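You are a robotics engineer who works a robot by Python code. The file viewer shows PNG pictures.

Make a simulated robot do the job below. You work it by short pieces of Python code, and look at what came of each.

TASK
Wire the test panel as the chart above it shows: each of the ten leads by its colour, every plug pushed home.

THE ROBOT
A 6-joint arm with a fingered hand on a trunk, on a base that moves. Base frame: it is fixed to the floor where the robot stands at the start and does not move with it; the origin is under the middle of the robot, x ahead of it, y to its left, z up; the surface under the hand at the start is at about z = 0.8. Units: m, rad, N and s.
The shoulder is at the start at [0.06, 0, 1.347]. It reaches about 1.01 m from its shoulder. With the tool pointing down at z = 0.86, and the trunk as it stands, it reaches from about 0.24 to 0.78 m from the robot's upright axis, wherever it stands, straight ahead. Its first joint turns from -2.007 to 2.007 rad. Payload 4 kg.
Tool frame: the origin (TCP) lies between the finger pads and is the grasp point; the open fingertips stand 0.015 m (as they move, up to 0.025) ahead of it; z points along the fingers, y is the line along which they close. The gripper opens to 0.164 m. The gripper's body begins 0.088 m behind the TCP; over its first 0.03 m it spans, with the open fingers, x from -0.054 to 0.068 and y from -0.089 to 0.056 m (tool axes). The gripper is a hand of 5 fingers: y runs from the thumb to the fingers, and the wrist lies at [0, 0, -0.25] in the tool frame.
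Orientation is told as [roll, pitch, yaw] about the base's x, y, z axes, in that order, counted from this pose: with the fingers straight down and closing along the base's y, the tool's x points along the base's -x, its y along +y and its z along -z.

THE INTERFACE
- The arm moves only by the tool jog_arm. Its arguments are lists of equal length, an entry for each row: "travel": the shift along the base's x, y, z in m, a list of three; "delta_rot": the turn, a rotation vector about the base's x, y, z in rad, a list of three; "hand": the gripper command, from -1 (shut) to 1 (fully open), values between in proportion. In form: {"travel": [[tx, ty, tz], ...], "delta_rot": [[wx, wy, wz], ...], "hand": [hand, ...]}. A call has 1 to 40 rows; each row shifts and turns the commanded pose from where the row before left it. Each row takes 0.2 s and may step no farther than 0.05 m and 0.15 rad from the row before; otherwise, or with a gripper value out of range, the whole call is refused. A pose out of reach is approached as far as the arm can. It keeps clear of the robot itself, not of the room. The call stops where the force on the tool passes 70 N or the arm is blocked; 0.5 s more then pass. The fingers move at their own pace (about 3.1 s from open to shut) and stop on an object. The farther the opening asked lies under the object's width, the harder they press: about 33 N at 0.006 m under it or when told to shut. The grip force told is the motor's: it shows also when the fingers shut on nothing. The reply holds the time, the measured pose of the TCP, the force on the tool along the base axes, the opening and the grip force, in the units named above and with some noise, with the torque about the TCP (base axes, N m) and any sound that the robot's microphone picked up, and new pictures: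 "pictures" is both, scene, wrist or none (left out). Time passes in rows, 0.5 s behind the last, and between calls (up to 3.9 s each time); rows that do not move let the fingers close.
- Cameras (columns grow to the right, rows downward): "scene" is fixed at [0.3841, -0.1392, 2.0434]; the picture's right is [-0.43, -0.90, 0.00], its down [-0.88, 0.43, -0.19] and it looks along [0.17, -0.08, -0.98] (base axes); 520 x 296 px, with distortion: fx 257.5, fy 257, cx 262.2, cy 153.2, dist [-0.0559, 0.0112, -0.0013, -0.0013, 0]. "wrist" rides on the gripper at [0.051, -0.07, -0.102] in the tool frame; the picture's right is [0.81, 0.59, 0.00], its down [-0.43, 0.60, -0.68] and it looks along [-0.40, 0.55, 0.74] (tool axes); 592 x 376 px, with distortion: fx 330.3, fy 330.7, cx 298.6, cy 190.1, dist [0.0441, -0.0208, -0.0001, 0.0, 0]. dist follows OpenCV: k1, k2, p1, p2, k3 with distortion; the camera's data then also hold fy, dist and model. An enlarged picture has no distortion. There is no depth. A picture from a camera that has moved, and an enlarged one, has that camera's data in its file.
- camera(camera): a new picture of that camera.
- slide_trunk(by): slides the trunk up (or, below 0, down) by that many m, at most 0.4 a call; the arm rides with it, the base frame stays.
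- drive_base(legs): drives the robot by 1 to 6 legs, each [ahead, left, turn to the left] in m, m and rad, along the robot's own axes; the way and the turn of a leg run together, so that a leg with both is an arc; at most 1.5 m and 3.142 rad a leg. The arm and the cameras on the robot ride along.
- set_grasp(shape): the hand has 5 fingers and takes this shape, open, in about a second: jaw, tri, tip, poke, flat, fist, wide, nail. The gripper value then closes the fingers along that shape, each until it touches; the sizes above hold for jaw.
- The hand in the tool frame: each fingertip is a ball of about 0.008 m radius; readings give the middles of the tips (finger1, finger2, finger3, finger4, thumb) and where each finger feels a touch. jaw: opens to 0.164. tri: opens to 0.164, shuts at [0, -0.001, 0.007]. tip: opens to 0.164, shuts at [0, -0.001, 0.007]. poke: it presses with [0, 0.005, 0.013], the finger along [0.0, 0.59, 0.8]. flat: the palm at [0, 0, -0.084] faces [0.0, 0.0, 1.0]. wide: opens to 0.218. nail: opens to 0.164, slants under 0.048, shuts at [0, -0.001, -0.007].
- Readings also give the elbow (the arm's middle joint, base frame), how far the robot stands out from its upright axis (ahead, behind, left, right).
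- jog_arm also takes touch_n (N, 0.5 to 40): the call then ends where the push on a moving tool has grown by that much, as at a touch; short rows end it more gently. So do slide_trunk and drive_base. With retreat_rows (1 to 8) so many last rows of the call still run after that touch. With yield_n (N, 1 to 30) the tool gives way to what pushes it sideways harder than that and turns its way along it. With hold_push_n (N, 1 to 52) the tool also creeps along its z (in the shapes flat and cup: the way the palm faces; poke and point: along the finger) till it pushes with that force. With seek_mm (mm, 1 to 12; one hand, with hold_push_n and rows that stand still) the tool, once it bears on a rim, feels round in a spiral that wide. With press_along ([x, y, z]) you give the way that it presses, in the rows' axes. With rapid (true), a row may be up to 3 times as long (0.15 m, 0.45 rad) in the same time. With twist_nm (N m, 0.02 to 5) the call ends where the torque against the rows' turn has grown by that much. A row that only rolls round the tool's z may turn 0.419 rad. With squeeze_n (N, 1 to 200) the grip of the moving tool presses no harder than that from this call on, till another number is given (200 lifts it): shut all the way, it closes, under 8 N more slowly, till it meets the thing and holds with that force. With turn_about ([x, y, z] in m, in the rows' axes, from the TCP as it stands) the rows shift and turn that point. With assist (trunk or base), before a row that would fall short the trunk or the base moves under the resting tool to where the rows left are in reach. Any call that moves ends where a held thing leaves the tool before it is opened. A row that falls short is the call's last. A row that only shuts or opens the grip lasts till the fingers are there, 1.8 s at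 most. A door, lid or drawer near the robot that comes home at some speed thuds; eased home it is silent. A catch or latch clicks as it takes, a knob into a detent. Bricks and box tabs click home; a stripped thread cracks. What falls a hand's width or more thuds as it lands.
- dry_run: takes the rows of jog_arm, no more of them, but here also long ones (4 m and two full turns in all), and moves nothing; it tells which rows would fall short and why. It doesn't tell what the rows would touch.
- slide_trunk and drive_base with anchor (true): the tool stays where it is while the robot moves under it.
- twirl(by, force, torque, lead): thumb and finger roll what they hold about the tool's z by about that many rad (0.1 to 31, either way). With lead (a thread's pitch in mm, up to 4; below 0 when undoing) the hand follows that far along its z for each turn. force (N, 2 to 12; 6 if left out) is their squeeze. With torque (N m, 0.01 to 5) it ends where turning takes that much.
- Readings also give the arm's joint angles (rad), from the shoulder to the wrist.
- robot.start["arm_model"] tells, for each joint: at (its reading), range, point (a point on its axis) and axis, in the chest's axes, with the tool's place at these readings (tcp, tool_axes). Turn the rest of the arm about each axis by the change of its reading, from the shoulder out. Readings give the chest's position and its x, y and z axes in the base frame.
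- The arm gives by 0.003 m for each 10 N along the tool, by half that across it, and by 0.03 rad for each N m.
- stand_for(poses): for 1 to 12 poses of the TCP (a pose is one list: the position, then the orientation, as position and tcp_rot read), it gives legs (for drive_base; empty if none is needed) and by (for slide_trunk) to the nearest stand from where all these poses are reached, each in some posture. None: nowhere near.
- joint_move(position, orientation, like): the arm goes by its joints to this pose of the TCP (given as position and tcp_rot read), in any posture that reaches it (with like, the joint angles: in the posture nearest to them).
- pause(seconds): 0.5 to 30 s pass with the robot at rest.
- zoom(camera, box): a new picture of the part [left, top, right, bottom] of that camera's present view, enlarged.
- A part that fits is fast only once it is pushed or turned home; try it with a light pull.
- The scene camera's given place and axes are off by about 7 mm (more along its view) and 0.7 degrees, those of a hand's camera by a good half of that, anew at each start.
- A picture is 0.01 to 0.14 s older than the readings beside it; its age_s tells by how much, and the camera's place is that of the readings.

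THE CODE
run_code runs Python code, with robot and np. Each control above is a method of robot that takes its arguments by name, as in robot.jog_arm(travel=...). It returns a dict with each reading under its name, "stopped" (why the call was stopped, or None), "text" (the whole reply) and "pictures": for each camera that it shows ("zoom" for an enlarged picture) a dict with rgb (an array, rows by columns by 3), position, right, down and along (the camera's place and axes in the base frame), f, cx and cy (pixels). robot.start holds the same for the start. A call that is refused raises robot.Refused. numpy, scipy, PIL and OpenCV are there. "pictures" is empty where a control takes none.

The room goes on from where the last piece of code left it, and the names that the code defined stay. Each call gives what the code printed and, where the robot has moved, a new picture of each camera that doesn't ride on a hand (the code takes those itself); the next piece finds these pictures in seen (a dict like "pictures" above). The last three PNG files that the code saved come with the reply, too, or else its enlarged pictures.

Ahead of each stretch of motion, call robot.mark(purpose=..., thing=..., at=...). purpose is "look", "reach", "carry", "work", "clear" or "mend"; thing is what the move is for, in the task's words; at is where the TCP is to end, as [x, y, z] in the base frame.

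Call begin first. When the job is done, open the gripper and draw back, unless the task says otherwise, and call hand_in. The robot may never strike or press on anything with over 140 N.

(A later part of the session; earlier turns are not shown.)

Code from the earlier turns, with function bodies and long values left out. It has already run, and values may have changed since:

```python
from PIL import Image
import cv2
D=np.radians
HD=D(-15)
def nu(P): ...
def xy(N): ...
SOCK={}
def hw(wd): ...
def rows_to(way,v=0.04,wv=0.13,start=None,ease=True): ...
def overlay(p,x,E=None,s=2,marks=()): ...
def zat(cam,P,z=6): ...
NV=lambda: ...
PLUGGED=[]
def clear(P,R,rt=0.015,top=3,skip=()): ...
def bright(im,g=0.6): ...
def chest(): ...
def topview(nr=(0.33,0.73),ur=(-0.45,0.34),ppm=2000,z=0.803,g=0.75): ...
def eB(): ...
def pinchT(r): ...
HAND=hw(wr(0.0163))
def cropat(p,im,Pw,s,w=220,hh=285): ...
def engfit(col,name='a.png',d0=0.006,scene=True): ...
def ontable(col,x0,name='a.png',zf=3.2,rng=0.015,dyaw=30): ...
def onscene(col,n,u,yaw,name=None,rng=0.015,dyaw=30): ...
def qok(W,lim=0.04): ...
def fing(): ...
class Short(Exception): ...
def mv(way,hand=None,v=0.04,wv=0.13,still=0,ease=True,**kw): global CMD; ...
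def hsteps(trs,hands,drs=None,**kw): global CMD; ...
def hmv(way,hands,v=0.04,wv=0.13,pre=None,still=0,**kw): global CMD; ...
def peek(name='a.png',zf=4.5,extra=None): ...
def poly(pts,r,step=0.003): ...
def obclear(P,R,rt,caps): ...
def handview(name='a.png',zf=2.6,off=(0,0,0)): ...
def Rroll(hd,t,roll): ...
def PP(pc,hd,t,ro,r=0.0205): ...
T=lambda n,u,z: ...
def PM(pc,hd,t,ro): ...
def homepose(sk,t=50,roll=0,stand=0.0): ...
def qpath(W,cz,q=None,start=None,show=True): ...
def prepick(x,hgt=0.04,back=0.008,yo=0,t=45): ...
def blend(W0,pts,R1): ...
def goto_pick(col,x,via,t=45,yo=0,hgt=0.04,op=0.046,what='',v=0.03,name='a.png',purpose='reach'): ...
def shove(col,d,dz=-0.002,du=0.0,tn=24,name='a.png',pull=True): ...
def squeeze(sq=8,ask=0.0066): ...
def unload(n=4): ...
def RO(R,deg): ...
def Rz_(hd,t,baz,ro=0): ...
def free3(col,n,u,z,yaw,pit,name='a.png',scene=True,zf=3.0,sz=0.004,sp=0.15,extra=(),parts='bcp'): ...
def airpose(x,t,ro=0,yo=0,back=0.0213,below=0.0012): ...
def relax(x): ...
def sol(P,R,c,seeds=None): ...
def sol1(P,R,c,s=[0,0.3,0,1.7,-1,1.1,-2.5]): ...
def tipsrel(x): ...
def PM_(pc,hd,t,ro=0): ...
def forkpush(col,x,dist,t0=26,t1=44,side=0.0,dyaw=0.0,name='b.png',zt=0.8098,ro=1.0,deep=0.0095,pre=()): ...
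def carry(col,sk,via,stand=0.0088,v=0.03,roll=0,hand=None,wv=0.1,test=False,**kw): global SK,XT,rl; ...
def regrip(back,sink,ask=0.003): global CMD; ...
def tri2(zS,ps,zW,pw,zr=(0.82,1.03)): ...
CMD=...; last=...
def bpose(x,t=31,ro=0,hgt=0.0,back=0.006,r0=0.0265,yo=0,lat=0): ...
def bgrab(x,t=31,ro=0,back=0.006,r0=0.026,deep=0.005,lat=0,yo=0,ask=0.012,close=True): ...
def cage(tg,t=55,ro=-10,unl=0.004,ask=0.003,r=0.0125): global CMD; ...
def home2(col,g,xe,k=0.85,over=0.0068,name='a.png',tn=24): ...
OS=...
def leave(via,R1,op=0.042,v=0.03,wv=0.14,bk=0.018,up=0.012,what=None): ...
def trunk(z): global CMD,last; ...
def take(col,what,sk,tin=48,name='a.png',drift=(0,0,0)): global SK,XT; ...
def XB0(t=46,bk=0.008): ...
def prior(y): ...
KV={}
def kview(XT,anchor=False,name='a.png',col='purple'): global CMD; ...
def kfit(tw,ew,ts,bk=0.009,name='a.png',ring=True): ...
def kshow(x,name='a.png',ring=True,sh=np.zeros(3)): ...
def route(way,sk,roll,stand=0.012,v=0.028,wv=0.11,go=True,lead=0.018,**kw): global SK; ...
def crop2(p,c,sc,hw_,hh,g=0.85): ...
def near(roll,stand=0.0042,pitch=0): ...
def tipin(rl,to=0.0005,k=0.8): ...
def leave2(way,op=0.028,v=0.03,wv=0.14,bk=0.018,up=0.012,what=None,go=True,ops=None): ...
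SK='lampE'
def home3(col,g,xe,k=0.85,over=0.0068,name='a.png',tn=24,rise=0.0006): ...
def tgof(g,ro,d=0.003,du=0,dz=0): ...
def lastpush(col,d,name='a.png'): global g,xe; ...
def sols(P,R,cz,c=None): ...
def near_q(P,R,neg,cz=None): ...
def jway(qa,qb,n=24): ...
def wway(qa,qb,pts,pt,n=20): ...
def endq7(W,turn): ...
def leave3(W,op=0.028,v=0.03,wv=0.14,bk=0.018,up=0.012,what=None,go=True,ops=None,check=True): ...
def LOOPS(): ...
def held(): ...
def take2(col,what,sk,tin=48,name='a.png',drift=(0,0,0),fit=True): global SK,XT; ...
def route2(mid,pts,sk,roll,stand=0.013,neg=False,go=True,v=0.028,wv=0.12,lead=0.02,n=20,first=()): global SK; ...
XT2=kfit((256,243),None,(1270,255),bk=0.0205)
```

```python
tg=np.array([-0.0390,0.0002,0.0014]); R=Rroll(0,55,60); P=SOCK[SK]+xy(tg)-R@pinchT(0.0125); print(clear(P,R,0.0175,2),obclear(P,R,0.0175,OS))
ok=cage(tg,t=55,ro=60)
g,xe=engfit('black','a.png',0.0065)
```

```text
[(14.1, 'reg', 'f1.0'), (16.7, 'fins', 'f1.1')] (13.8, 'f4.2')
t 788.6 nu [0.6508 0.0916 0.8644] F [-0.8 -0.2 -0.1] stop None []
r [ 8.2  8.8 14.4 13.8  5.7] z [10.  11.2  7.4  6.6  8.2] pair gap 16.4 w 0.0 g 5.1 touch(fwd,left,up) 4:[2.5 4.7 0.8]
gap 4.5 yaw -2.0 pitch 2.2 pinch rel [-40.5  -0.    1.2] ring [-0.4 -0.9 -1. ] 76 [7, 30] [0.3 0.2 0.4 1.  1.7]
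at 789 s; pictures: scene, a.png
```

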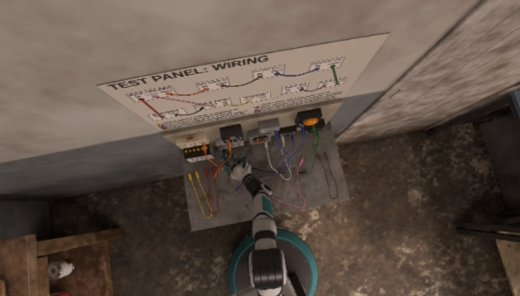

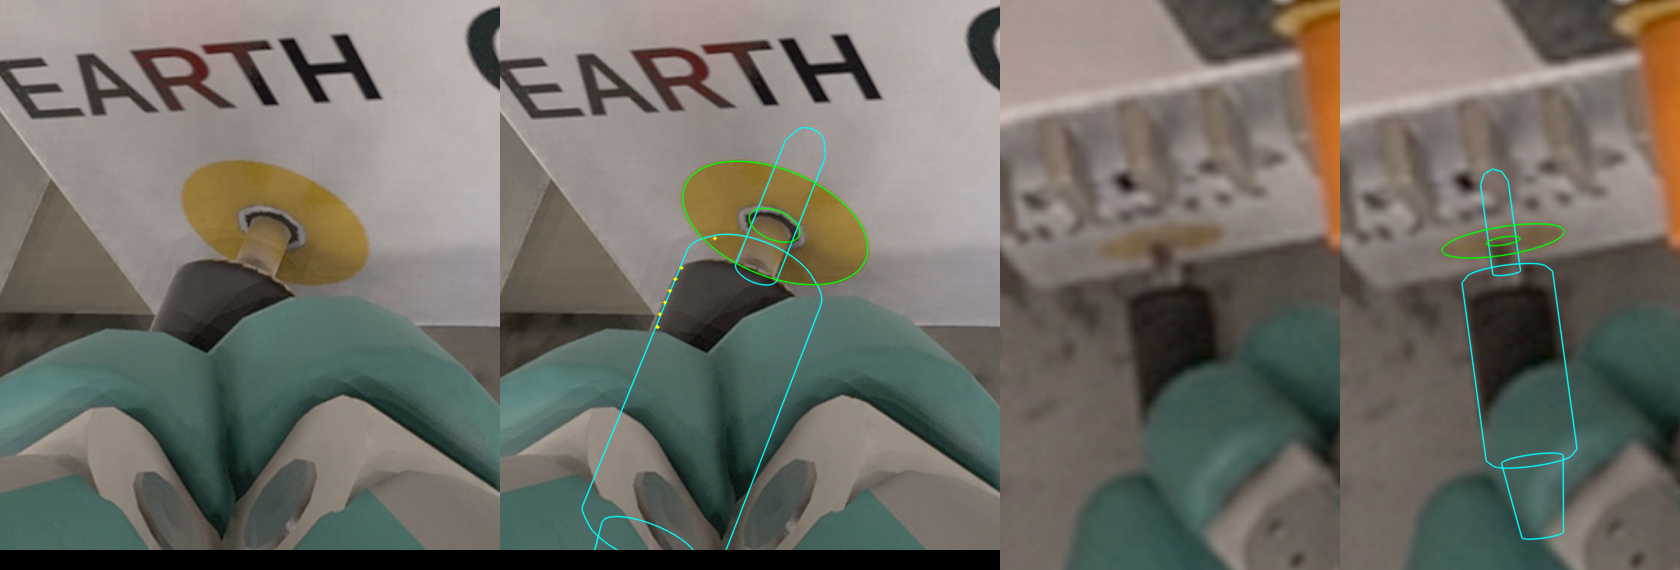

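```python
xe[3]=HD+D(-1.5); xe[4]=D(1.5)
sn,g,xe=home3('black',0.0072,xe,over=0.0072); print(sn,PLUGGED)
```

```text
t 790.1 nu [0.6586 0.0897 0.8656] err [-7.1 -0.5 -0. ] F [-18.5  -2.5  -0.2] stop None []
r [ 8.3  6.2 13.4 15.8  5.7] z [11.8  9.2  7.3  7.7  8.2] pair gap 18.9 w 0.0 g 7.7 touch(fwd,left,up) 2:[ 8.2 -4.7  3. ] 3:[ 6.3 -8.1 -3.2] 4:[ 3.5  4.9 -4.1]
t 790.7 nu [0.6576 0.0901 0.8659] err [-8.   0.8  0.4] F [-17.1  -2.9   0.9] stop None []
r [ 8.3  7.3 13.4 16.4  5.1] z [11.8  9.1  7.3  7.3  7.9] pair gap 19.1 w 0.0 g 8.2 touch(fwd,left,up) 2:[ 7.8 -5.2  3.1] 3:[ 6.7 -7.6 -3.1] 4:[ 4.3  4.8 -4.1]
gap 4.5 yaw -2.6 pitch -1.8 pinch rel [-33.2  -1.5   3.3] ring [-0.9 -0.4 -0.9] 50 [6, 30] [0.3 0.2 0.6 1.  2.1]
False ['coilE', 'spaI', 'lampI', 'flaO', 'keyI', 'fusO', 'staP', 'spaO', 'lampE']
at 791 s; pictures: scene, a.png
```

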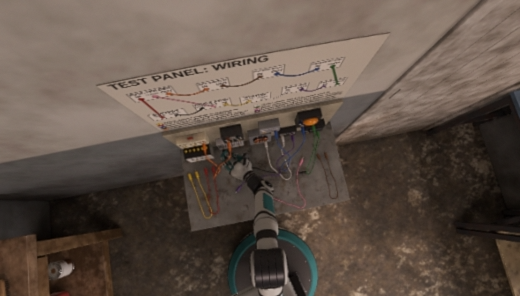

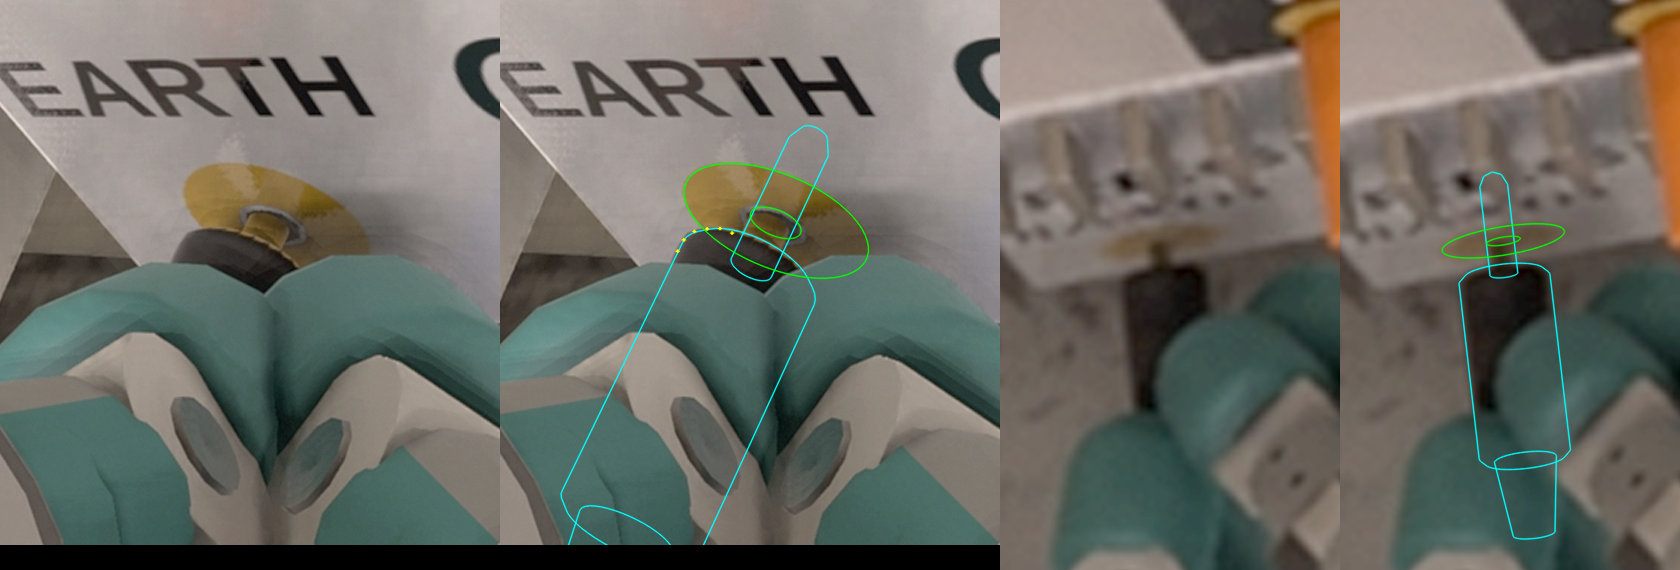

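```python
lastpush('black',[0.0012,-0.0015,0.0])
```

```text
t 791.1 nu [0.6623 0.088  0.8656] err [-4.5  0.2  0.1] F [-11.8  -1.    0. ] stop None ['heard: snap']
r [ 8.3  5.2 13.4 16.4  5.1] z [11.8  8.4  7.3  7.3  7.9] pair gap 19.1 w 0.0 g 7.7 touch(fwd,left,up) 2:[ 8.2 -4.4  2.9] 3:[ 6.1 -8.  -3.1] 4:[ 3.6  5.7 -4.6]
t 792.0 nu [0.66   0.0889 0.8666] err [2.5 1.1 0.6] F [ 2.8 -0.8 -1.2] stop None []
r [ 8.6  5.2 13.1 14.6  6.2] z [10.8  8.4  6.4  6.5  8.1] pair gap 18.5 w 0.0 g 8.4 touch(fwd,left,up) 4:[ 5.2  4.4 -5.4]
gap 0.1 yaw -0.8 pitch -1.3 pinch rel [-31.3  -4.2   3.9] ring [-0.5 -0.4 -0.6] 42 [8, 33] [0.2 0.2 0.5 1.  2.4]
True ['coilE', 'spaI', 'lampI', 'flaO', 'keyI', 'fusO', 'staP', 'spaO', 'lampE', 'regE']
at 792 s; pictures: scene, a.png
```

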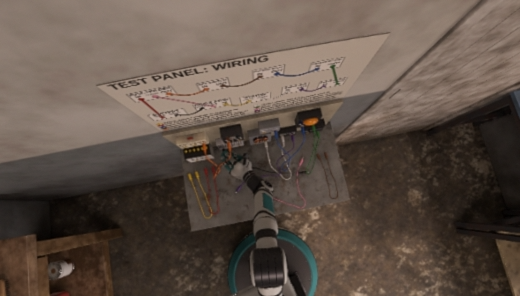

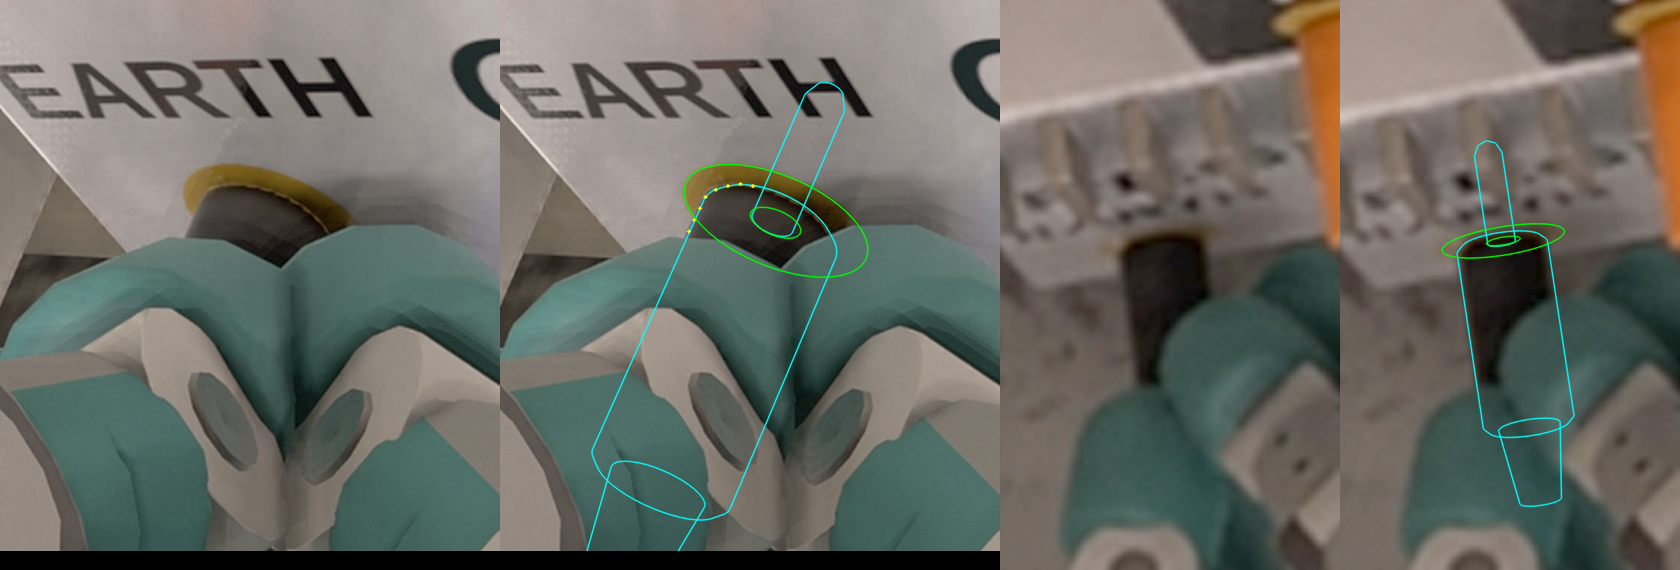

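```python
zs=zat('scene',xy([0.44,0.22,0.803]),6); Image.fromarray(cropat(zs,bright(overlay(zs,None,None,6),0.8),xy([0.44,0.22,0.803]),6,450,450)).save('a.png')
Image.fromarray(topview()).save('b.png')
keep=list(PLUGGED)
def stub(s,L=0.03): c=nu(SOCK[s]); return poly([c-[0.037,0,0],c-[0.037+L,0,0.004]],0.002)
for sk,extra in [('regO',[]),('regO',['regI']),('fusC',[]),('fusC',['fusI']),('fusI',['fusC']),('bat-',[]),('bat-',['bat+']),('bat-',['bat+','fusI','fusC']),('bat+',['bat-','fusC']),('coilI',[]),('regI',['regO']),('staC',['regI'])]:
    PLUGGED[:]=keep+extra; print(sk,extra); st=sum([stub(s) for s in PLUGGED],[])
    for ro in (-45,-30,-15,0,15,30,45):
        R=Rroll(0,54,ro); P=SOCK[sk]+xy(tgof(-0.001,ro,0.0))-R@pinchT(0.0125); print('    ',ro,clear(P,R,0.012,1)[0],'stub',obclear(P,R,0.012,st),min((obclear(P,R,0.012,S),k) for k,S in LOOPS().items()))
PLUGGED[:]=keep
```

```text
regO []
     -45 (-10.5, 'plug_regE', 'f5.1') stub (-9.1, 'f5.1') ((-23.3, 'palm'), 'OS')
     -30 (-8.3, 'plug_regE', 'f5.1') stub (-3.6, 'f5.1') ((-12.8, 'palm'), 'OS')
     -15 (0.3, 'plug_regE', 'f5.0') stub (3.8, 'f4.1') ((-12.3, 'palm'), 'OS')
     0 (1.9, 'fins', 'f1.1') stub (4.7, 'f4.1') ((-0.9, 'f5.2'), 'OS')
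     15 (2.5, 'fins', 'f1.1') stub (-3.6, 'cam') ((-8.9, 'cam'), 'OS')
     30 (4.6, 'fins', 'f1.1') stub (-3.4, 'cam') ((-0.2, 'cam'), 'OS')
     45 (8.2, 'fins', 'f1.1') stub (16.4, 'f4.1') ((34.9, 'cam'), 'OS')
regO ['regI']
     -45 (-10.5, 'plug_regE', 'f5.1') stub (-9.1, 'f5.1') ((-23.3, 'palm'), 'OS')
     -30 (-8.3, 'plug_regE', 'f5.1') stub (-3.6, 'f5.1') ((-12.8, 'palm'), 'OS')
     -15 (0.3, 'plug_regE', 'f5.0') stub (3.8, 'f4.1') ((-12.3, 'palm'), 'OS')
     0 (1.9, 'fins', 'f1.1') stub (4.6, 'f3.1') ((-0.9, 'f5.2'), 'OS')
     15 (0.3, 'plug_regI', 'f2.0') stub (-3.6, 'cam') ((-8.9, 'cam'), 'OS')
     30 (-8.3, 'plug_regI', 'f2.1') stub (-3.6, 'f2.1') ((-0.2, 'cam'), 'OS')
     45 (-10.5, 'plug_regI', 'f2.1') stub (-9.1, 'f2.1') ((34.9, 'cam'), 'OS')
fusC []
     -45 (9.4, 'fus', 'f1.0') stub (16.2, 'f3.1') ((20.3, 'f3.0'), 'OS')
     -30 (9.4, 'fus', 'f1.0') stub (12.3, 'f3.1') ((16.9, 'f3.1'), 'OS')
     -15 (9.4, 'fus', 'f1.0') stub (8.2, 'f3.1') ((14.3, 'f3.1'), 'OS')
     0 (8.1, 'plug_fusO', 'f2.0') stub (4.5, 'f3.1') ((13.0, 'f3.1'), 'OS')
     15 (0.3, 'plug_fusO', 'f2.0') stub (3.7, 'f3.1') ((6.6, 'f2.1'), 'OS')
     30 (-8.3, 'plug_fusO', 'f2.1') stub (-3.7, 'f2.1') ((-3.0, 'f2.1'), 'OS')
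     45 (-10.5, 'plug_fusO', 'f2.1') stub (-9.1, 'f2.1') ((-9.8, 'f2.1'), 'OS')
fusC ['fusI']
     -45 (-10.5, 'plug_fusI', 'f5.1') stub (-9.1, 'f5.1') ((20.3, 'f3.0'), 'OS')
     -30 (-8.3, 'plug_fusI', 'f5.1') stub (-3.6, 'f5.1') ((16.9, 'f3.1'), 'OS')
     -15 (0.3, 'plug_fusI', 'f5.0') stub (3.8, 'f4.1') ((14.3, 'f3.1'), 'OS')
     0 (8.1, 'plug_fusO', 'f2.0') stub (4.5, 'f3.1') ((13.0, 'f3.1'), 'OS')
     15 (0.3, 'plug_fusO', 'f2.0') stub (3.7, 'f3.1') ((6.6, 'f2.1'), 'OS')
     30 (-8.3, 'plug_fusO', 'f2.1') stub (-3.7, 'f2.1') ((-3.0, 'f2.1'), 'OS')
     45 (-10.5, 'plug_fusO', 'f2.1') stub (-9.1, 'f2.1') ((-9.8, 'f2.1'), 'OS')
fusI ['fusC']
     -45 (9.4, 'fus', 'f1.0') stub (16.3, 'f3.1') ((54.7, 'f3.1'), 'OS')
     -30 (9.4, 'fus', 'f1.0') stub (12.4, 'f3.1') ((51.6, 'f3.1'), 'OS')
     -15 (9.4, 'fus', 'f1.0') stub (8.3, 'f3.1') ((49.8, 'f3.1'), 'OS')
     0 (8.2, 'plug_fusC', 'f2.0') stub (4.6, 'f3.1') ((42.3, 'f2.1'), 'OS')
     15 (0.3, 'plug_fusC', 'f2.0') stub (3.8, 'f3.1') ((30.1, 'f2.1'), 'OS')
     30 (-8.3, 'plug_fusC', 'f2.1') stub (-3.6, 'f2.1') ((16.4, 'f2.2'), 'OS')
     45 (-10.5, 'plug_fusC', 'f2.1') stub (-9.1, 'f2.1') ((4.9, 'f2.2'), 'OS')
bat- []
     -45 (9.4, 'bat', 'f1.0') stub (63.7, 'f3.1') ((6.4, 'f3.2'), 'OS')
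     -30 (9.4, 'bat', 'f1.0') stub (61.2, 'f3.1') ((0.6, 'f3.2'), 'OS')
     -15 (9.4, 'bat', 'f1.0') stub (57.7, 'f2.1') ((-5.6, 'f3.2'), 'OS')
     0 (9.4, 'bat', 'f1.0') stub (45.4, 'f2.1') ((-4.9, 'f2.2'), 'OS')
     15 (9.4, 'bat', 'f1.0') stub (30.2, 'f2.2') ((-5.7, 'f2.2'), 'OS')
     30 (9.4, 'bat', 'f1.0') stub (18.5, 'f2.2') ((0.8, 'f1.2'), 'OS')
     45 (9.4, 'bat', 'f1.0') stub (16.3, 'f2.2') ((-3.9, 'f1.2'), 'OS')
bat- ['bat+']
     -45 (-8.4, 'plug_bat+', 'f5.1') stub (-10.2, 'f5.1') ((6.4, 'f3.2'), 'OS')
     -30 (-6.2, 'plug_bat+', 'f5.1') stub (-1.0, 'f5.1') ((0.6, 'f3.2'), 'OS')
     -15 (2.9, 'plug_bat+', 'f5.1') stub (9.5, 'f5.1') ((-5.6, 'f3.2'), 'OS')
     0 (9.4, 'bat', 'f1.0') stub (12.4, 'f4.1') ((-4.9, 'f2.2'), 'OS')
     15 (9.4, 'bat', 'f1.0') stub (15.5, 'f4.1') ((-5.7, 'f2.2'), 'OS')
     30 (9.4, 'bat', 'f1.0') stub (18.5, 'f2.2') ((0.8, 'f1.2'), 'OS')
     45 (9.4, 'bat', 'f1.0') stub (16.3, 'f2.2') ((-3.9, 'f1.2'), 'OS')
bat- ['bat+', 'fusI', 'fusC']
     -45 (-8.4, 'plug_bat+', 'f5.1') stub (-10.2, 'f5.1') ((6.4, 'f3.2'), 'OS')
     -30 (-6.2, 'plug_bat+', 'f5.1') stub (-1.0, 'f5.1') ((0.6, 'f3.2'), 'OS')
     -15 (2.9, 'plug_bat+', 'f5.1') stub (9.5, 'f5.1') ((-5.6, 'f3.2'), 'OS')
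     0 (9.4, 'bat', 'f1.0') stub (12.4, 'f4.1') ((-4.9, 'f2.2'), 'OS')
     15 (9.4, 'bat', 'f1.0') stub (15.5, 'f4.1') ((-5.7, 'f2.2'), 'OS')
     30 (9.4, 'bat', 'f1.0') stub (18.5, 'f2.2') ((0.8, 'f1.2'), 'OS')
     45 (9.4, 'bat', 'f1.0') stub (16.3, 'f2.2') ((-3.9, 'f1.2'), 'OS')
bat+ ['bat-', 'fusC']
     -45 (9.4, 'bat', 'f1.0') stub (23.8, 'f3.1') ((47.8, 'f3.2'), 'OS')
     -30 (9.4, 'bat', 'f1.0') stub (20.0, 'f3.1') ((43.8, 'f3.2'), 'OS')
     -15 (9.4, 'bat', 'f1.0') stub (15.5, 'f3.1') ((39.3, 'f3.2'), 'OS')
     0 (9.4, 'bat', 'f1.0') stub (12.4, 'f3.1') ((31.5, 'f2.2'), 'OS')
     15 (2.9, 'plug_bat-', 'f2.1') stub (9.5, 'f2.1') ((12.2, 'f2.2'), 'OS')
     30 (-6.2, 'plug_bat-', 'f2.1') stub (-1.0, 'f2.1') ((-8.0, 'f2.2'), 'OS')
     45 (-8.4, 'plug_bat-', 'f2.1') stub (-10.2, 'f2.1') ((-10.3, 'palm'), 'OS')
coilI []
     -45 (9.4, 'coil', 'f1.0') stub (-5.1, 'f5.2') ((-22.2, 'palm'), 'GS')
     -30 (9.4, 'coil', 'f1.0') stub (5.6, 'f5.2') ((-17.1, 'palm'), 'GS')
     -15 (3.8, 'cyl', 'f1.1') stub (15.1, 'f3.1') ((-21.0, 'palm'), 'GS')
     0 (2.6, 'cyl', 'f1.1') stub (-9.6, 'cam') ((-17.2, 'palm'), 'GS')
     15 (2.7, 'plug_coilE', 'f2.1') stub (-8.2, 'cam') ((-10.6, 'palm'), 'GS')
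     30 (-6.5, 'plug_coilE', 'f2.1') stub (-1.1, 'f2.1') ((-9.0, 'f3.2'), 'GS')
     45 (-8.4, 'plug_coilE', 'f2.1') stub (-10.6, 'f2.1') ((-11.1, 'f2.1'), 'GS')
regI ['regO']
     -45 (-10.5, 'plug_regO', 'f5.1') stub (-9.1, 'f5.1') ((-9.5, 'cam'), 'OS')
     -30 (-8.3, 'plug_regO', 'f5.1') stub (-3.6, 'f5.1') ((-7.8, 'cam'), 'OS')
     -15 (0.3, 'plug_regO', 'f5.0') stub (3.8, 'f4.1') ((-5.1, 'cam'), 'OS')
     0 (1.9, 'fins', 'f1.1') stub (-4.2, 'cam') ((-15.3, 'cam'), 'OS')
     15 (2.5, 'fins', 'f1.1') stub (-2.2, 'cam') ((0.9, 'cam'), 'OS')
     30 (5.7, 'fins', 'f1.1') stub (12.4, 'f4.1') ((36.4, 'cam'), 'OS')
     45 (9.4, 'reg', 'f1.0') stub (16.3, 'f4.1') ((67.2, 'f5.2'), 'OS')
staC ['regI']
     -45 (9.4, 'plug_regI', 'f5.2') stub (-6.1, 'f5.2') ((30.7, 'cam'), 'OS')
     -30 (9.4, 'plug_regI', 'f5.2') stub (2.4, 'f5.2') ((22.8, 'cam'), 'OS')
     -15 (9.4, 'coils', 'f1.1') stub (15.2, 'f3.1') ((26.0, 'cam'), 'OS')
     0 (6.7, 'coils', 'f1.1') stub (12.1, 'f3.1') ((44.0, 'cam'), 'OS')
     15 (2.7, 'plug_staP', 'f2.1') stub (9.3, 'f2.1') ((33.2, 'palm'), 'BS')
     30 (-6.5, 'plug_staP', 'f2.1') stub (-1.1, 'f2.1') ((9.7, 'palm'), 'BS')
     45 (-8.4, 'plug_staP', 'f2.1') stub (-10.6, 'f2.1') ((-6.3, 'palm'), 'BS')
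at 792 s; pictures: a.png, b.png
```

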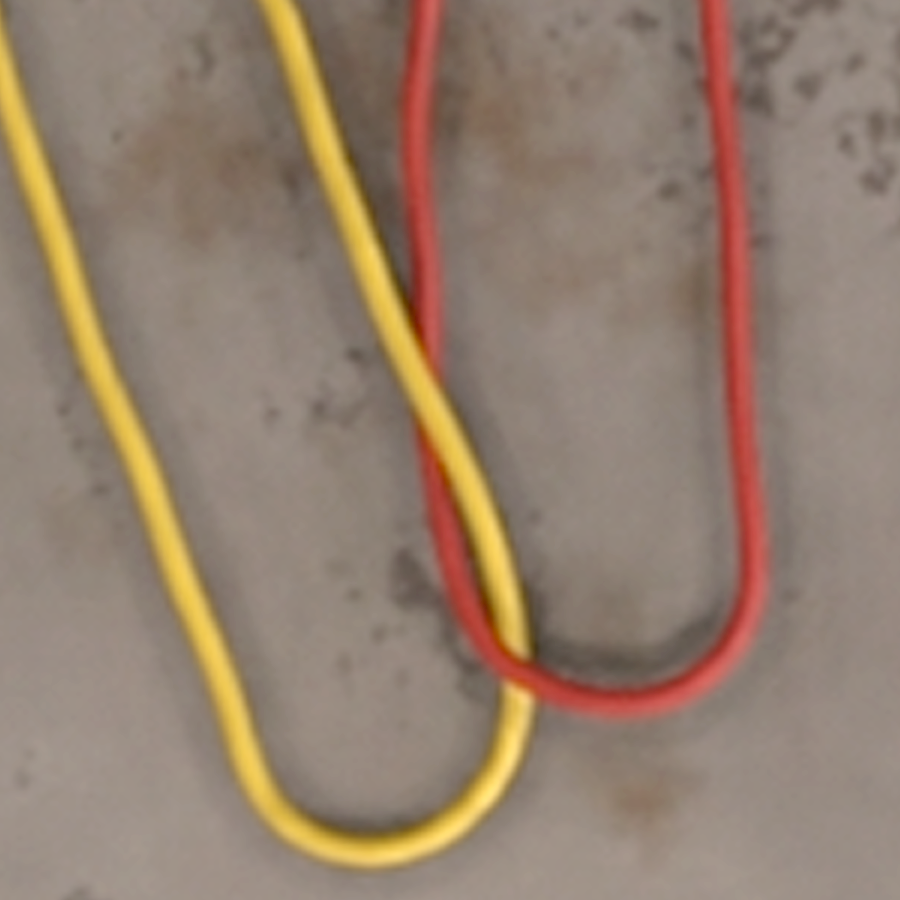

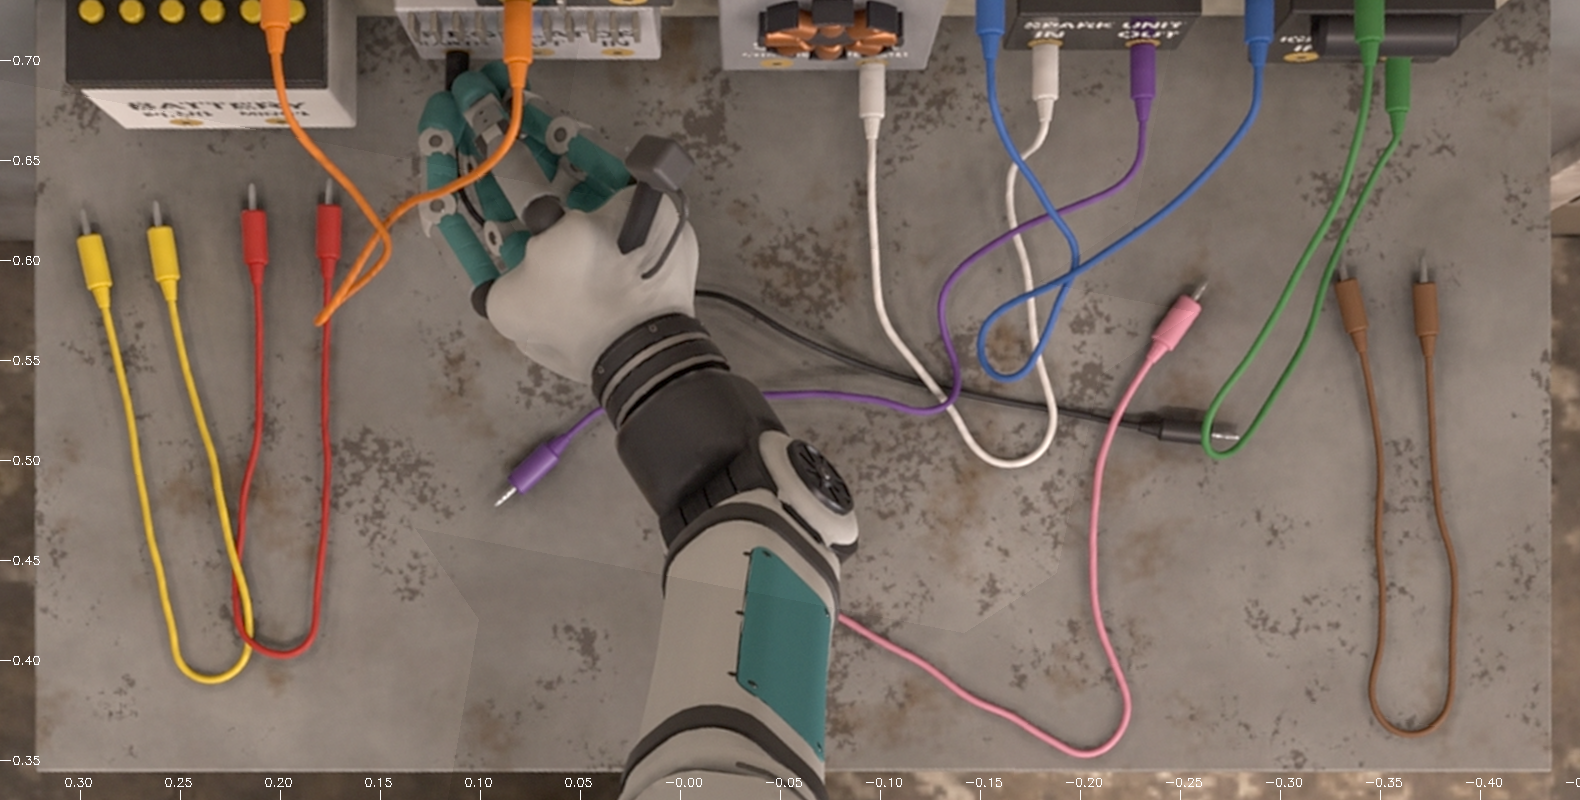

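```python
ims=[]
xy2,i=onscene('yellow',0.603,0.258,6,None,0.006,10); ims.append(i)
xy1,i=onscene('yellow',0.60,0.293,10,None,0.006,10); ims.append(i)
xr1,i=onscene('red',0.612,0.212,0,None,0.006,10); ims.append(i)
xr2,i=onscene('red',0.615,0.175,0,None,0.006,10); ims.append(i)
Image.fromarray(np.hstack([i[50:450,100:400] for i in ims])).save('a.png')
print(last['joint angles'],chest())
for nm,(P,R) in [('pre y2',bpose(xy2,31,0,0.035,0.012)),('y2',bpose(xy2,31)),('lay',PP([0.485,0.197,0.8085],0,31,0)),('r1',PP([0.591,0.212,0.8085],0,43,0)),('bat+',homepose('bat+',50,0,0.01)),('r2',PP([0.594,0.175,0.8085],0,43,0)),('fusI',homepose('fusI',50,-10,0.01))]:
    print(nm,clear(P,R,0.0265 if 'y2' in nm else 0.021,2,skip=('table',)),obclear(P,R,0.025,OS))
    for cz in (0.85,1.03,1.15): a_,b_=sols(P,R,cz); print('    ',cz,np.round(a_,2),np.round(b_[4:],2))
```

```text
yellow nu [0.6039 0.2582 0.8065] yaw 8.7 [72] 1.12 [0.2 0.1 0.4 0.6 1.7]
yellow nu [0.5997 0.2922 0.8064] yaw 15.7 [71] 1.4 [0.2 0.1 0.4 0.6 1.7]
red nu [0.6116 0.2121 0.8065] yaw 3.4 [73] 0.53 [0.2 0.1 0.4 0.5 1.7]
red nu [0.6141 0.1752 0.8065] yaw -0.9 [74] 0.53 [0.2 0.1 0.4 0.5 1.7]
[0.365, 0.67, 0.0, 1.979, 2.276, 0.908, 0.269] [-0.0689  0.0177  1.028 ]
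pre y2 [(11.8, 'bat', 'f1.1'), (72.1, 'board', 'f1.1')] (39.0, 'f3.2')
     0.85 [-0.18  0.32  0.    1.59 -0.21  0.72  2.28] [ 2.93 -0.72 -0.86]
     1.03 [-0.18  0.54  0.    1.76 -0.42  0.35  2.52] [ 2.72 -0.35 -0.62]
     1.15 [-0.18  0.76  0.    1.75 -0.93  0.17  3.04] [ 2.21 -0.17 -0.1 ]
y2 [(5.9, 'bat', 'f1.1'), (66.2, 'board', 'f1.1')] (44.0, 'f3.2')
     0.85 [-0.17  0.36  0.    1.62 -0.23  0.65  2.3 ] [ 2.91 -0.65 -0.84]
     1.03 [-0.17  0.61  0.    1.75 -0.49  0.3   2.59] [ 2.65 -0.3  -0.55]
     1.15 [-0.17  0.85  0.    1.7  -1.14  0.15 -3.03] [ 2.   -0.15  0.11]
lay [(127.2, 'bat', 'f1.1'), (146.3, 'plug_regE', 'f1.1')] (32.2, 'f1.1')
     0.85 [-0.19  0.03  0.    2.05 -0.4   0.6   2.61] [ 2.74 -0.6  -0.53]
     1.03 [-0.19  0.36  0.    2.18 -1.12  0.25 -2.9 ] [ 2.02 -0.25  0.24]
     1.15 [-0.19  0.66  0.    2.13 -2.15  0.27 -1.84] [ 0.99 -0.27  1.3 ]
r1 [(30.9, 'bat', 'f1.1'), (74.3, 'plug_regE', 'f2.1')] (-6.7, 'f2.2')
     0.85 [-0.17  0.23  0.    1.89 -0.75  0.42  2.9 ] [ 2.4  -0.42 -0.24]
     1.03 [-0.17  0.54  0.    1.97 -1.84  0.29 -2.23] [ 1.3  -0.29  0.91]
     1.15 [-0.17  0.82  0.    1.9  -2.35  0.4  -1.69] [ 0.79 -0.4   1.45]
bat+ [(13.1, 'bat', 'f1.0'), (73.4, 'board', 'f1.0')] (26.8, 'f2.2')
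     0.85 [-0.22  0.25  0.    1.84 -1.    0.42 -3.13] [ 2.14 -0.42  0.02]
     1.03 [-0.22  0.54  0.    1.94 -1.97  0.38 -2.09] [ 1.17 -0.38  1.05]
     1.15 [-0.22  0.82  0.    1.88 -2.34  0.5  -1.68] [ 0.8  -0.5   1.47]
r2 [(27.9, 'bat', 'f1.1'), (48.8, 'plug_regE', 'f2.1')] (6.4, 'f2.2')
     0.85 [-0.09  0.2   0.    1.93 -0.69  0.37  2.79] [ 2.46 -0.37 -0.35]
     1.03 [-0.09  0.52  0.    2.01 -2.01  0.26 -2.12] [ 1.13 -0.26  1.02]
     1.15 [-0.09  0.81  0.    1.94 -2.51  0.4  -1.6 ] [ 0.64 -0.4   1.55]
fusI [(13.1, 'fus', 'f1.0'), (37.4, 'plug_fusO', 'f2.1')] (42.8, 'f2.1')
     0.85 [-0.24  0.26  0.    1.4  -0.67  0.83  2.59] [ 2.47 -0.83 -0.55]
     1.03 [-0.24  0.36  0.    1.71 -1.07  0.55  3.09] [ 2.08 -0.55 -0.05]
     1.15 [-0.24  0.53  0.    1.79 -1.49  0.48 -2.7 ] [ 1.65 -0.48  0.44]
at 792 s; pictures: a.png
```

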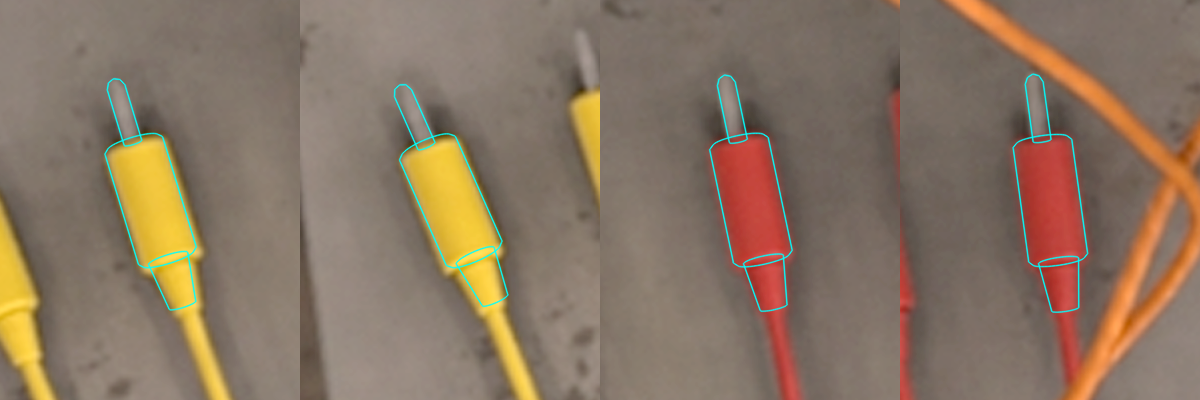

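```python
A=PP([0.595,0.072,0.885],4,52,55); B=bpose(xy2,34,0,0.033,0.014)
qa=near_q(*A,False); qb=near_q(*B,True); print(np.round(qa,2),np.round(qb,2),np.round(near_q(*bpose(xy2,34),True),2))
W,Q=wway(qa,qb,[(0.51,0.075,0.91),(0.48,0.16,0.92),(0.515,0.24,0.885)],pinchT(0.0205),20)
leave3([A]+W,op=0.037,what='yellow plug, to unhook its lead from the red',check=False,ops=[hw(0.03)]*8+[hw(0.037)])
xy2,_=ontable('yellow',xy2,'a.png',rng=0.005,dyaw=8)
```

```text
[0.47 0.51 0.   2.12 2.04 0.92 0.29] [-0.18  0.52  0.    1.81  2.55 -0.28 -0.45] [-0.18  0.59  0.    1.79  2.44 -0.24 -0.34]
clear (14.0, 'fins', 'f1.1') [('BS', (98.5, 'palm')), ('OS', (22.6, 'f5.2')), ('GS', (158.2, 'wrist'))]
t 797.2 nu [0.6046 0.2591 0.8607] err [0.8 0.9 1.5] F [ 0.3 -0.  -0.3] stop None [] q [-0.182, 0.511, 0.0, 1.813, 2.562, -0.283, -0.456]
yellow nu [0.6021 0.2569 0.8071] d [-1.8 -1.3  0.7] yaw 8.7 pitch -3.6 [43] 0.54 [0.1 0.1 0.4 0.6 1.5]
at 797 s; pictures: scene, a.png
```

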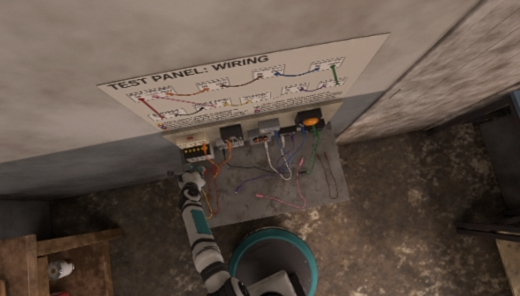

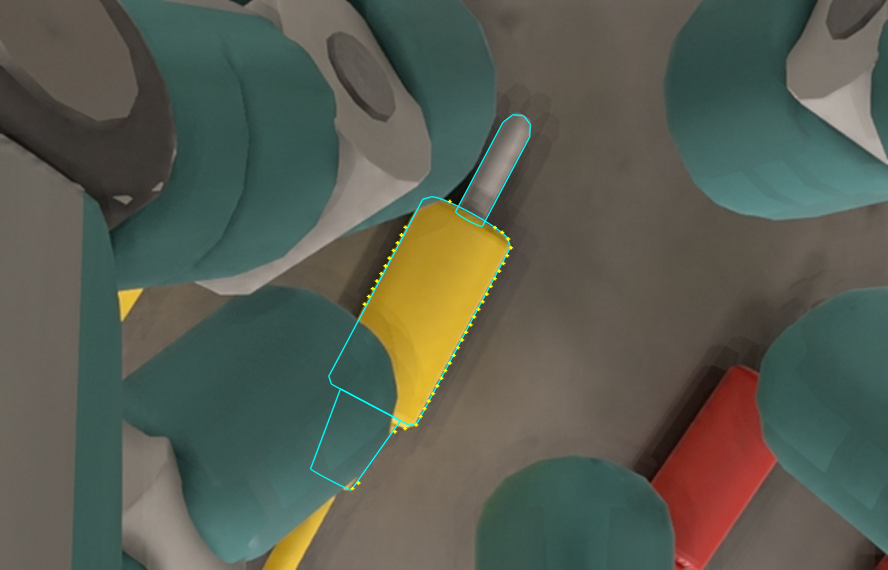

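```python
ok=bgrab(xy2,t=33,back=0.0065,r0=0.0255); print(ok,last['joint angles']); handview('a.png',zf=2.2)
```

```text
t 799.6 nu [0.609  0.2577 0.8229] F [-1.4 -1.1  6.2] stop None []
r [25.2 26.9 23.4 23.6 26.3] z [6.3 6.7 6.3 6.4 6.7] pair gap 28.7 w 0.0348 g 0.1 touch(fwd,left,up) 3:[ -1.5 -14.   -8.8] 4:[-1.9 13.4 -8.5]
rel [-5.1  0.   0.2]
t 800.7 nu [0.6094 0.2591 0.82  ] F [-0.9 -0.4  2.2] stop None []
r [ 8.9 10.2 15.5 14.9 12. ] z [3.3 2.6 4.  3.8 4.4] pair gap 22.6 w 0.0204 g 8.1 touch(fwd,left,up) 3:[ 1.1 -7.7 -0.3] 4:[1.6 6.9 0.2]
True [-0.176, 0.599, 0.0, 1.791, 2.449, -0.241, -0.344]
at 801 s; pictures: scene, a.png
```

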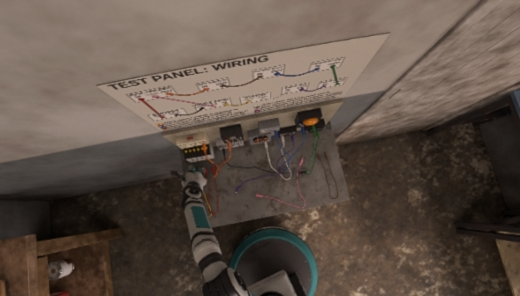

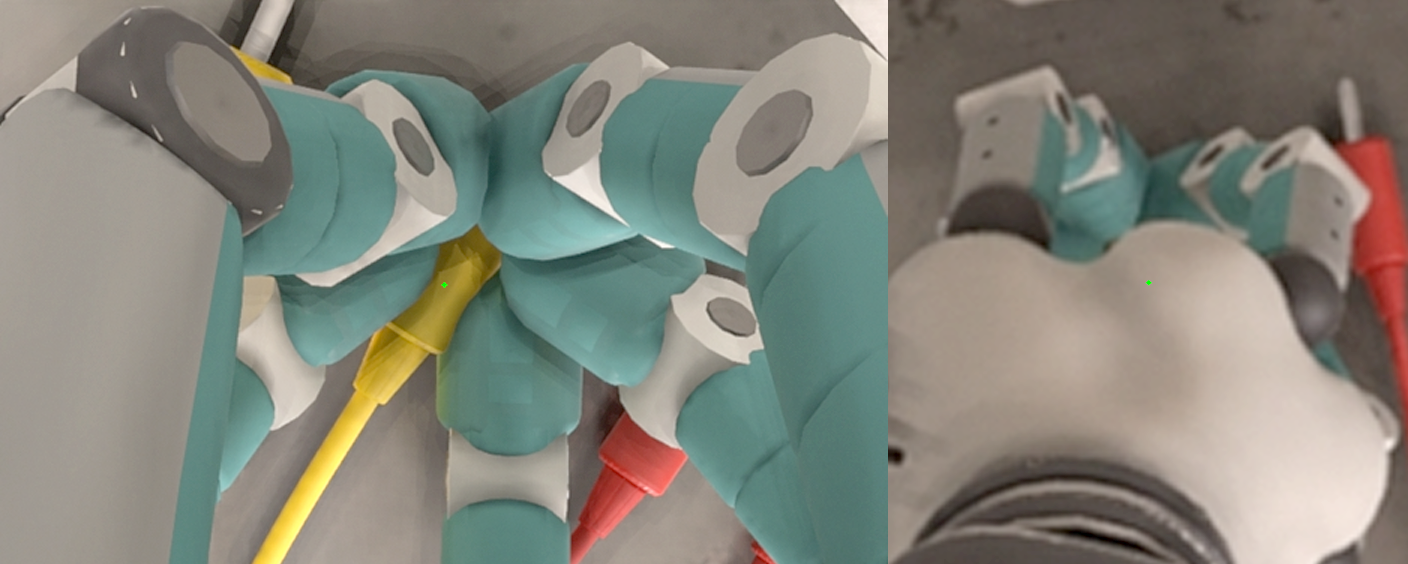

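```python
def laydown(W,what,op=0.034,v=0.022,wv=0.1,go=True,rise=(0,0,0.02)):
    ps=rows_to(W,0.01,0.1,start=CMD)[2]; print('clear',min(clear(P,R,0.015,1,skip=('table',))[0] for P,R in ps),[(k,min(obclear(P,R,0.015,S) for P,R in ps)) for k,S in LOOPS().items()])
    if not qok(W) or not go: qpath(W,chest()[2]); return False
    robot.mark(purpose='carry',thing=what,at=W[-1][0].tolist())
    tr,dr,ps=rows_to(W,v,wv,start=CMD); tr=[[0,0,0.003]]+tr; dr=[[0,0,0]]+dr; tr[2]=(np.array(tr[2])-[0,0,0.003]).tolist()
    hsteps(tr,[HAND]+[hw(0.008)]*(len(tr)-1),dr,squeeze_n=8); fing(); return not last['stopped']
W=[PM_([0.596,0.258,0.826],8.7,33),PM_([0.56,0.245,0.845],8,34),PM_([0.522,0.21,0.84],5,35),PM_([0.518,0.196,0.822],3,34),PM_([0.518,0.196,0.8092],3,33)]
ok=laydown(W,'yellow plug, over the red strand')
handview('a.png',zf=1.6); Image.fromarray(topview((0.33,0.70),(0.05,0.34),3000)).save('b.png')
```

```text
clear (21.9, 'bat', 'f1.1') [('BS', (281.3, 'f2.2')), ('OS', (11.9, 'f2.1')), ('GS', (386.7, 'f2.2'))]
t 803.4 nu [0.5257 0.1963 0.8183] F [ 0.1 -0.2  0. ] stop None []
r [ 8.9  9.3 15.  14.3 12. ] z [3.3 3.1 4.7 5.2 4.4] pair gap 22.1 w 0.0176 g 8.4 touch(fwd,left,up) 3:[ 1.3 -6.4  2. ] 4:[1.  7.3 1. ]
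at 808 s; pictures: scene, a.png, b.png
```

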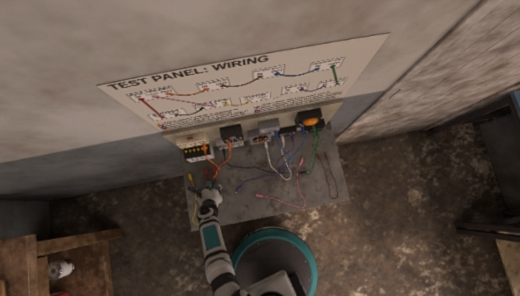

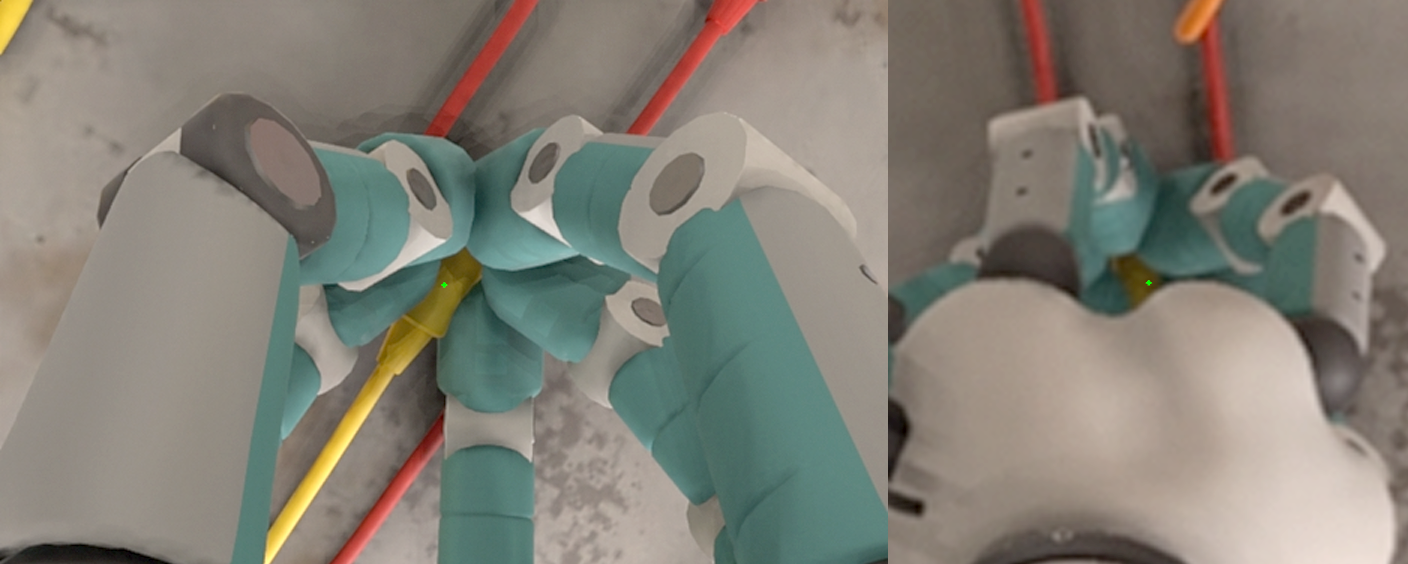

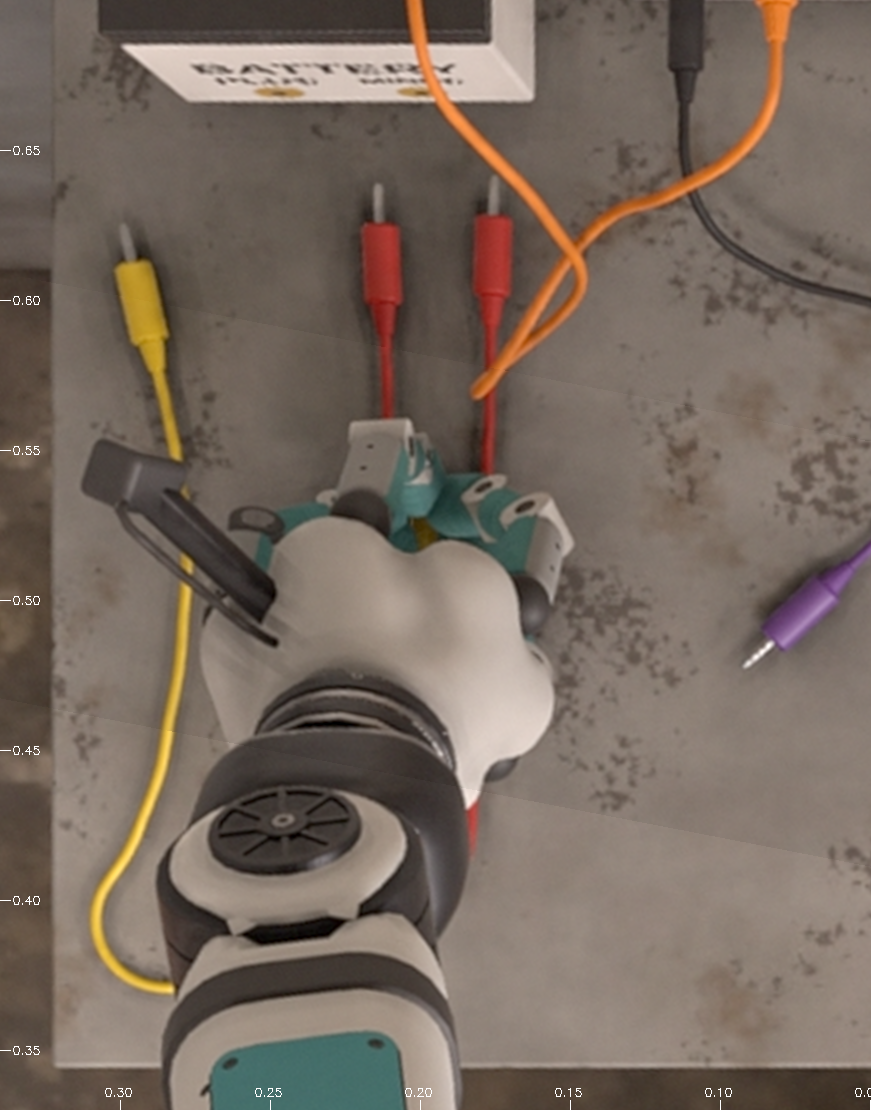

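```python
def letdown(W,what,op=0.04,v=0.022,wv=0.12,check=True):
    pre=[(np.array([0,0,0.0021]),hw(0.024)),(np.array([0,0,0.003]),hw(0.028)),(np.array([0,0,0.008]),hw(0.03))]
    P1=CMD[0]+np.sum([p[0] for p in pre],0); W=[(P1+[0,0,0.012],CMD[1])]+list(W); ps=rows_to(W,0.015,0.1,start=(P1,CMD[1]))[2]; rt=op/2+0.008
    print('clear',min(clear(P,R,rt,1)[0] for P,R in ps),[(k,min(obclear(P,R,rt,S) for P,R in ps)) for k,S in LOOPS().items()])
    if check and not qok(W): raise Short('limit')
    robot.mark(purpose='reach',thing=what,at=W[-1][0].tolist()); hmv(W,[hw(0.032)]*2+[hw(op)],v=v,wv=wv,pre=pre,still=1)
letdown([prepick(xr1,0.036,0.008,0,43)],'red plug for battery plus',op=0.036)
xr1,_=ontable('red',xr1,'a.png',rng=0.005,dyaw=8)
Image.fromarray(topview((0.33,0.70),(0.05,0.34),3000)).save('b.png')
w=robot.camera(camera='wrist')['pictures']['wrist']['rgb']; Image.fromarray(bright(cv2.resize(w,None,fx=2,fy=2,interpolation=cv2.INTER_CUBIC),0.8)).save('c.png')
```

```text
clear (12.1, 'table', 'f3.0') [('BS', (272.4, 'f2.2')), ('OS', (-11.1, 'f2.1')), ('GS', (378.3, 'f2.2'))]
t 810.0 nu [0.5902 0.21   0.8587] err [-0.4 -0.8 -1. ] F [0.2 1.  0.6] stop None [] q [-0.152, 0.44, 0.0, 2.016, 1.426, -0.237, 0.721]
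red nu [0.6109 0.2116 0.8067] d [-0.7 -0.5  0.2] yaw 1.8 pitch -1.7 [42] 0.18 [0.1 0.1 0.4 0.5 1.6]
at 810 s; pictures: scene, a.png, b.png, c.png
```

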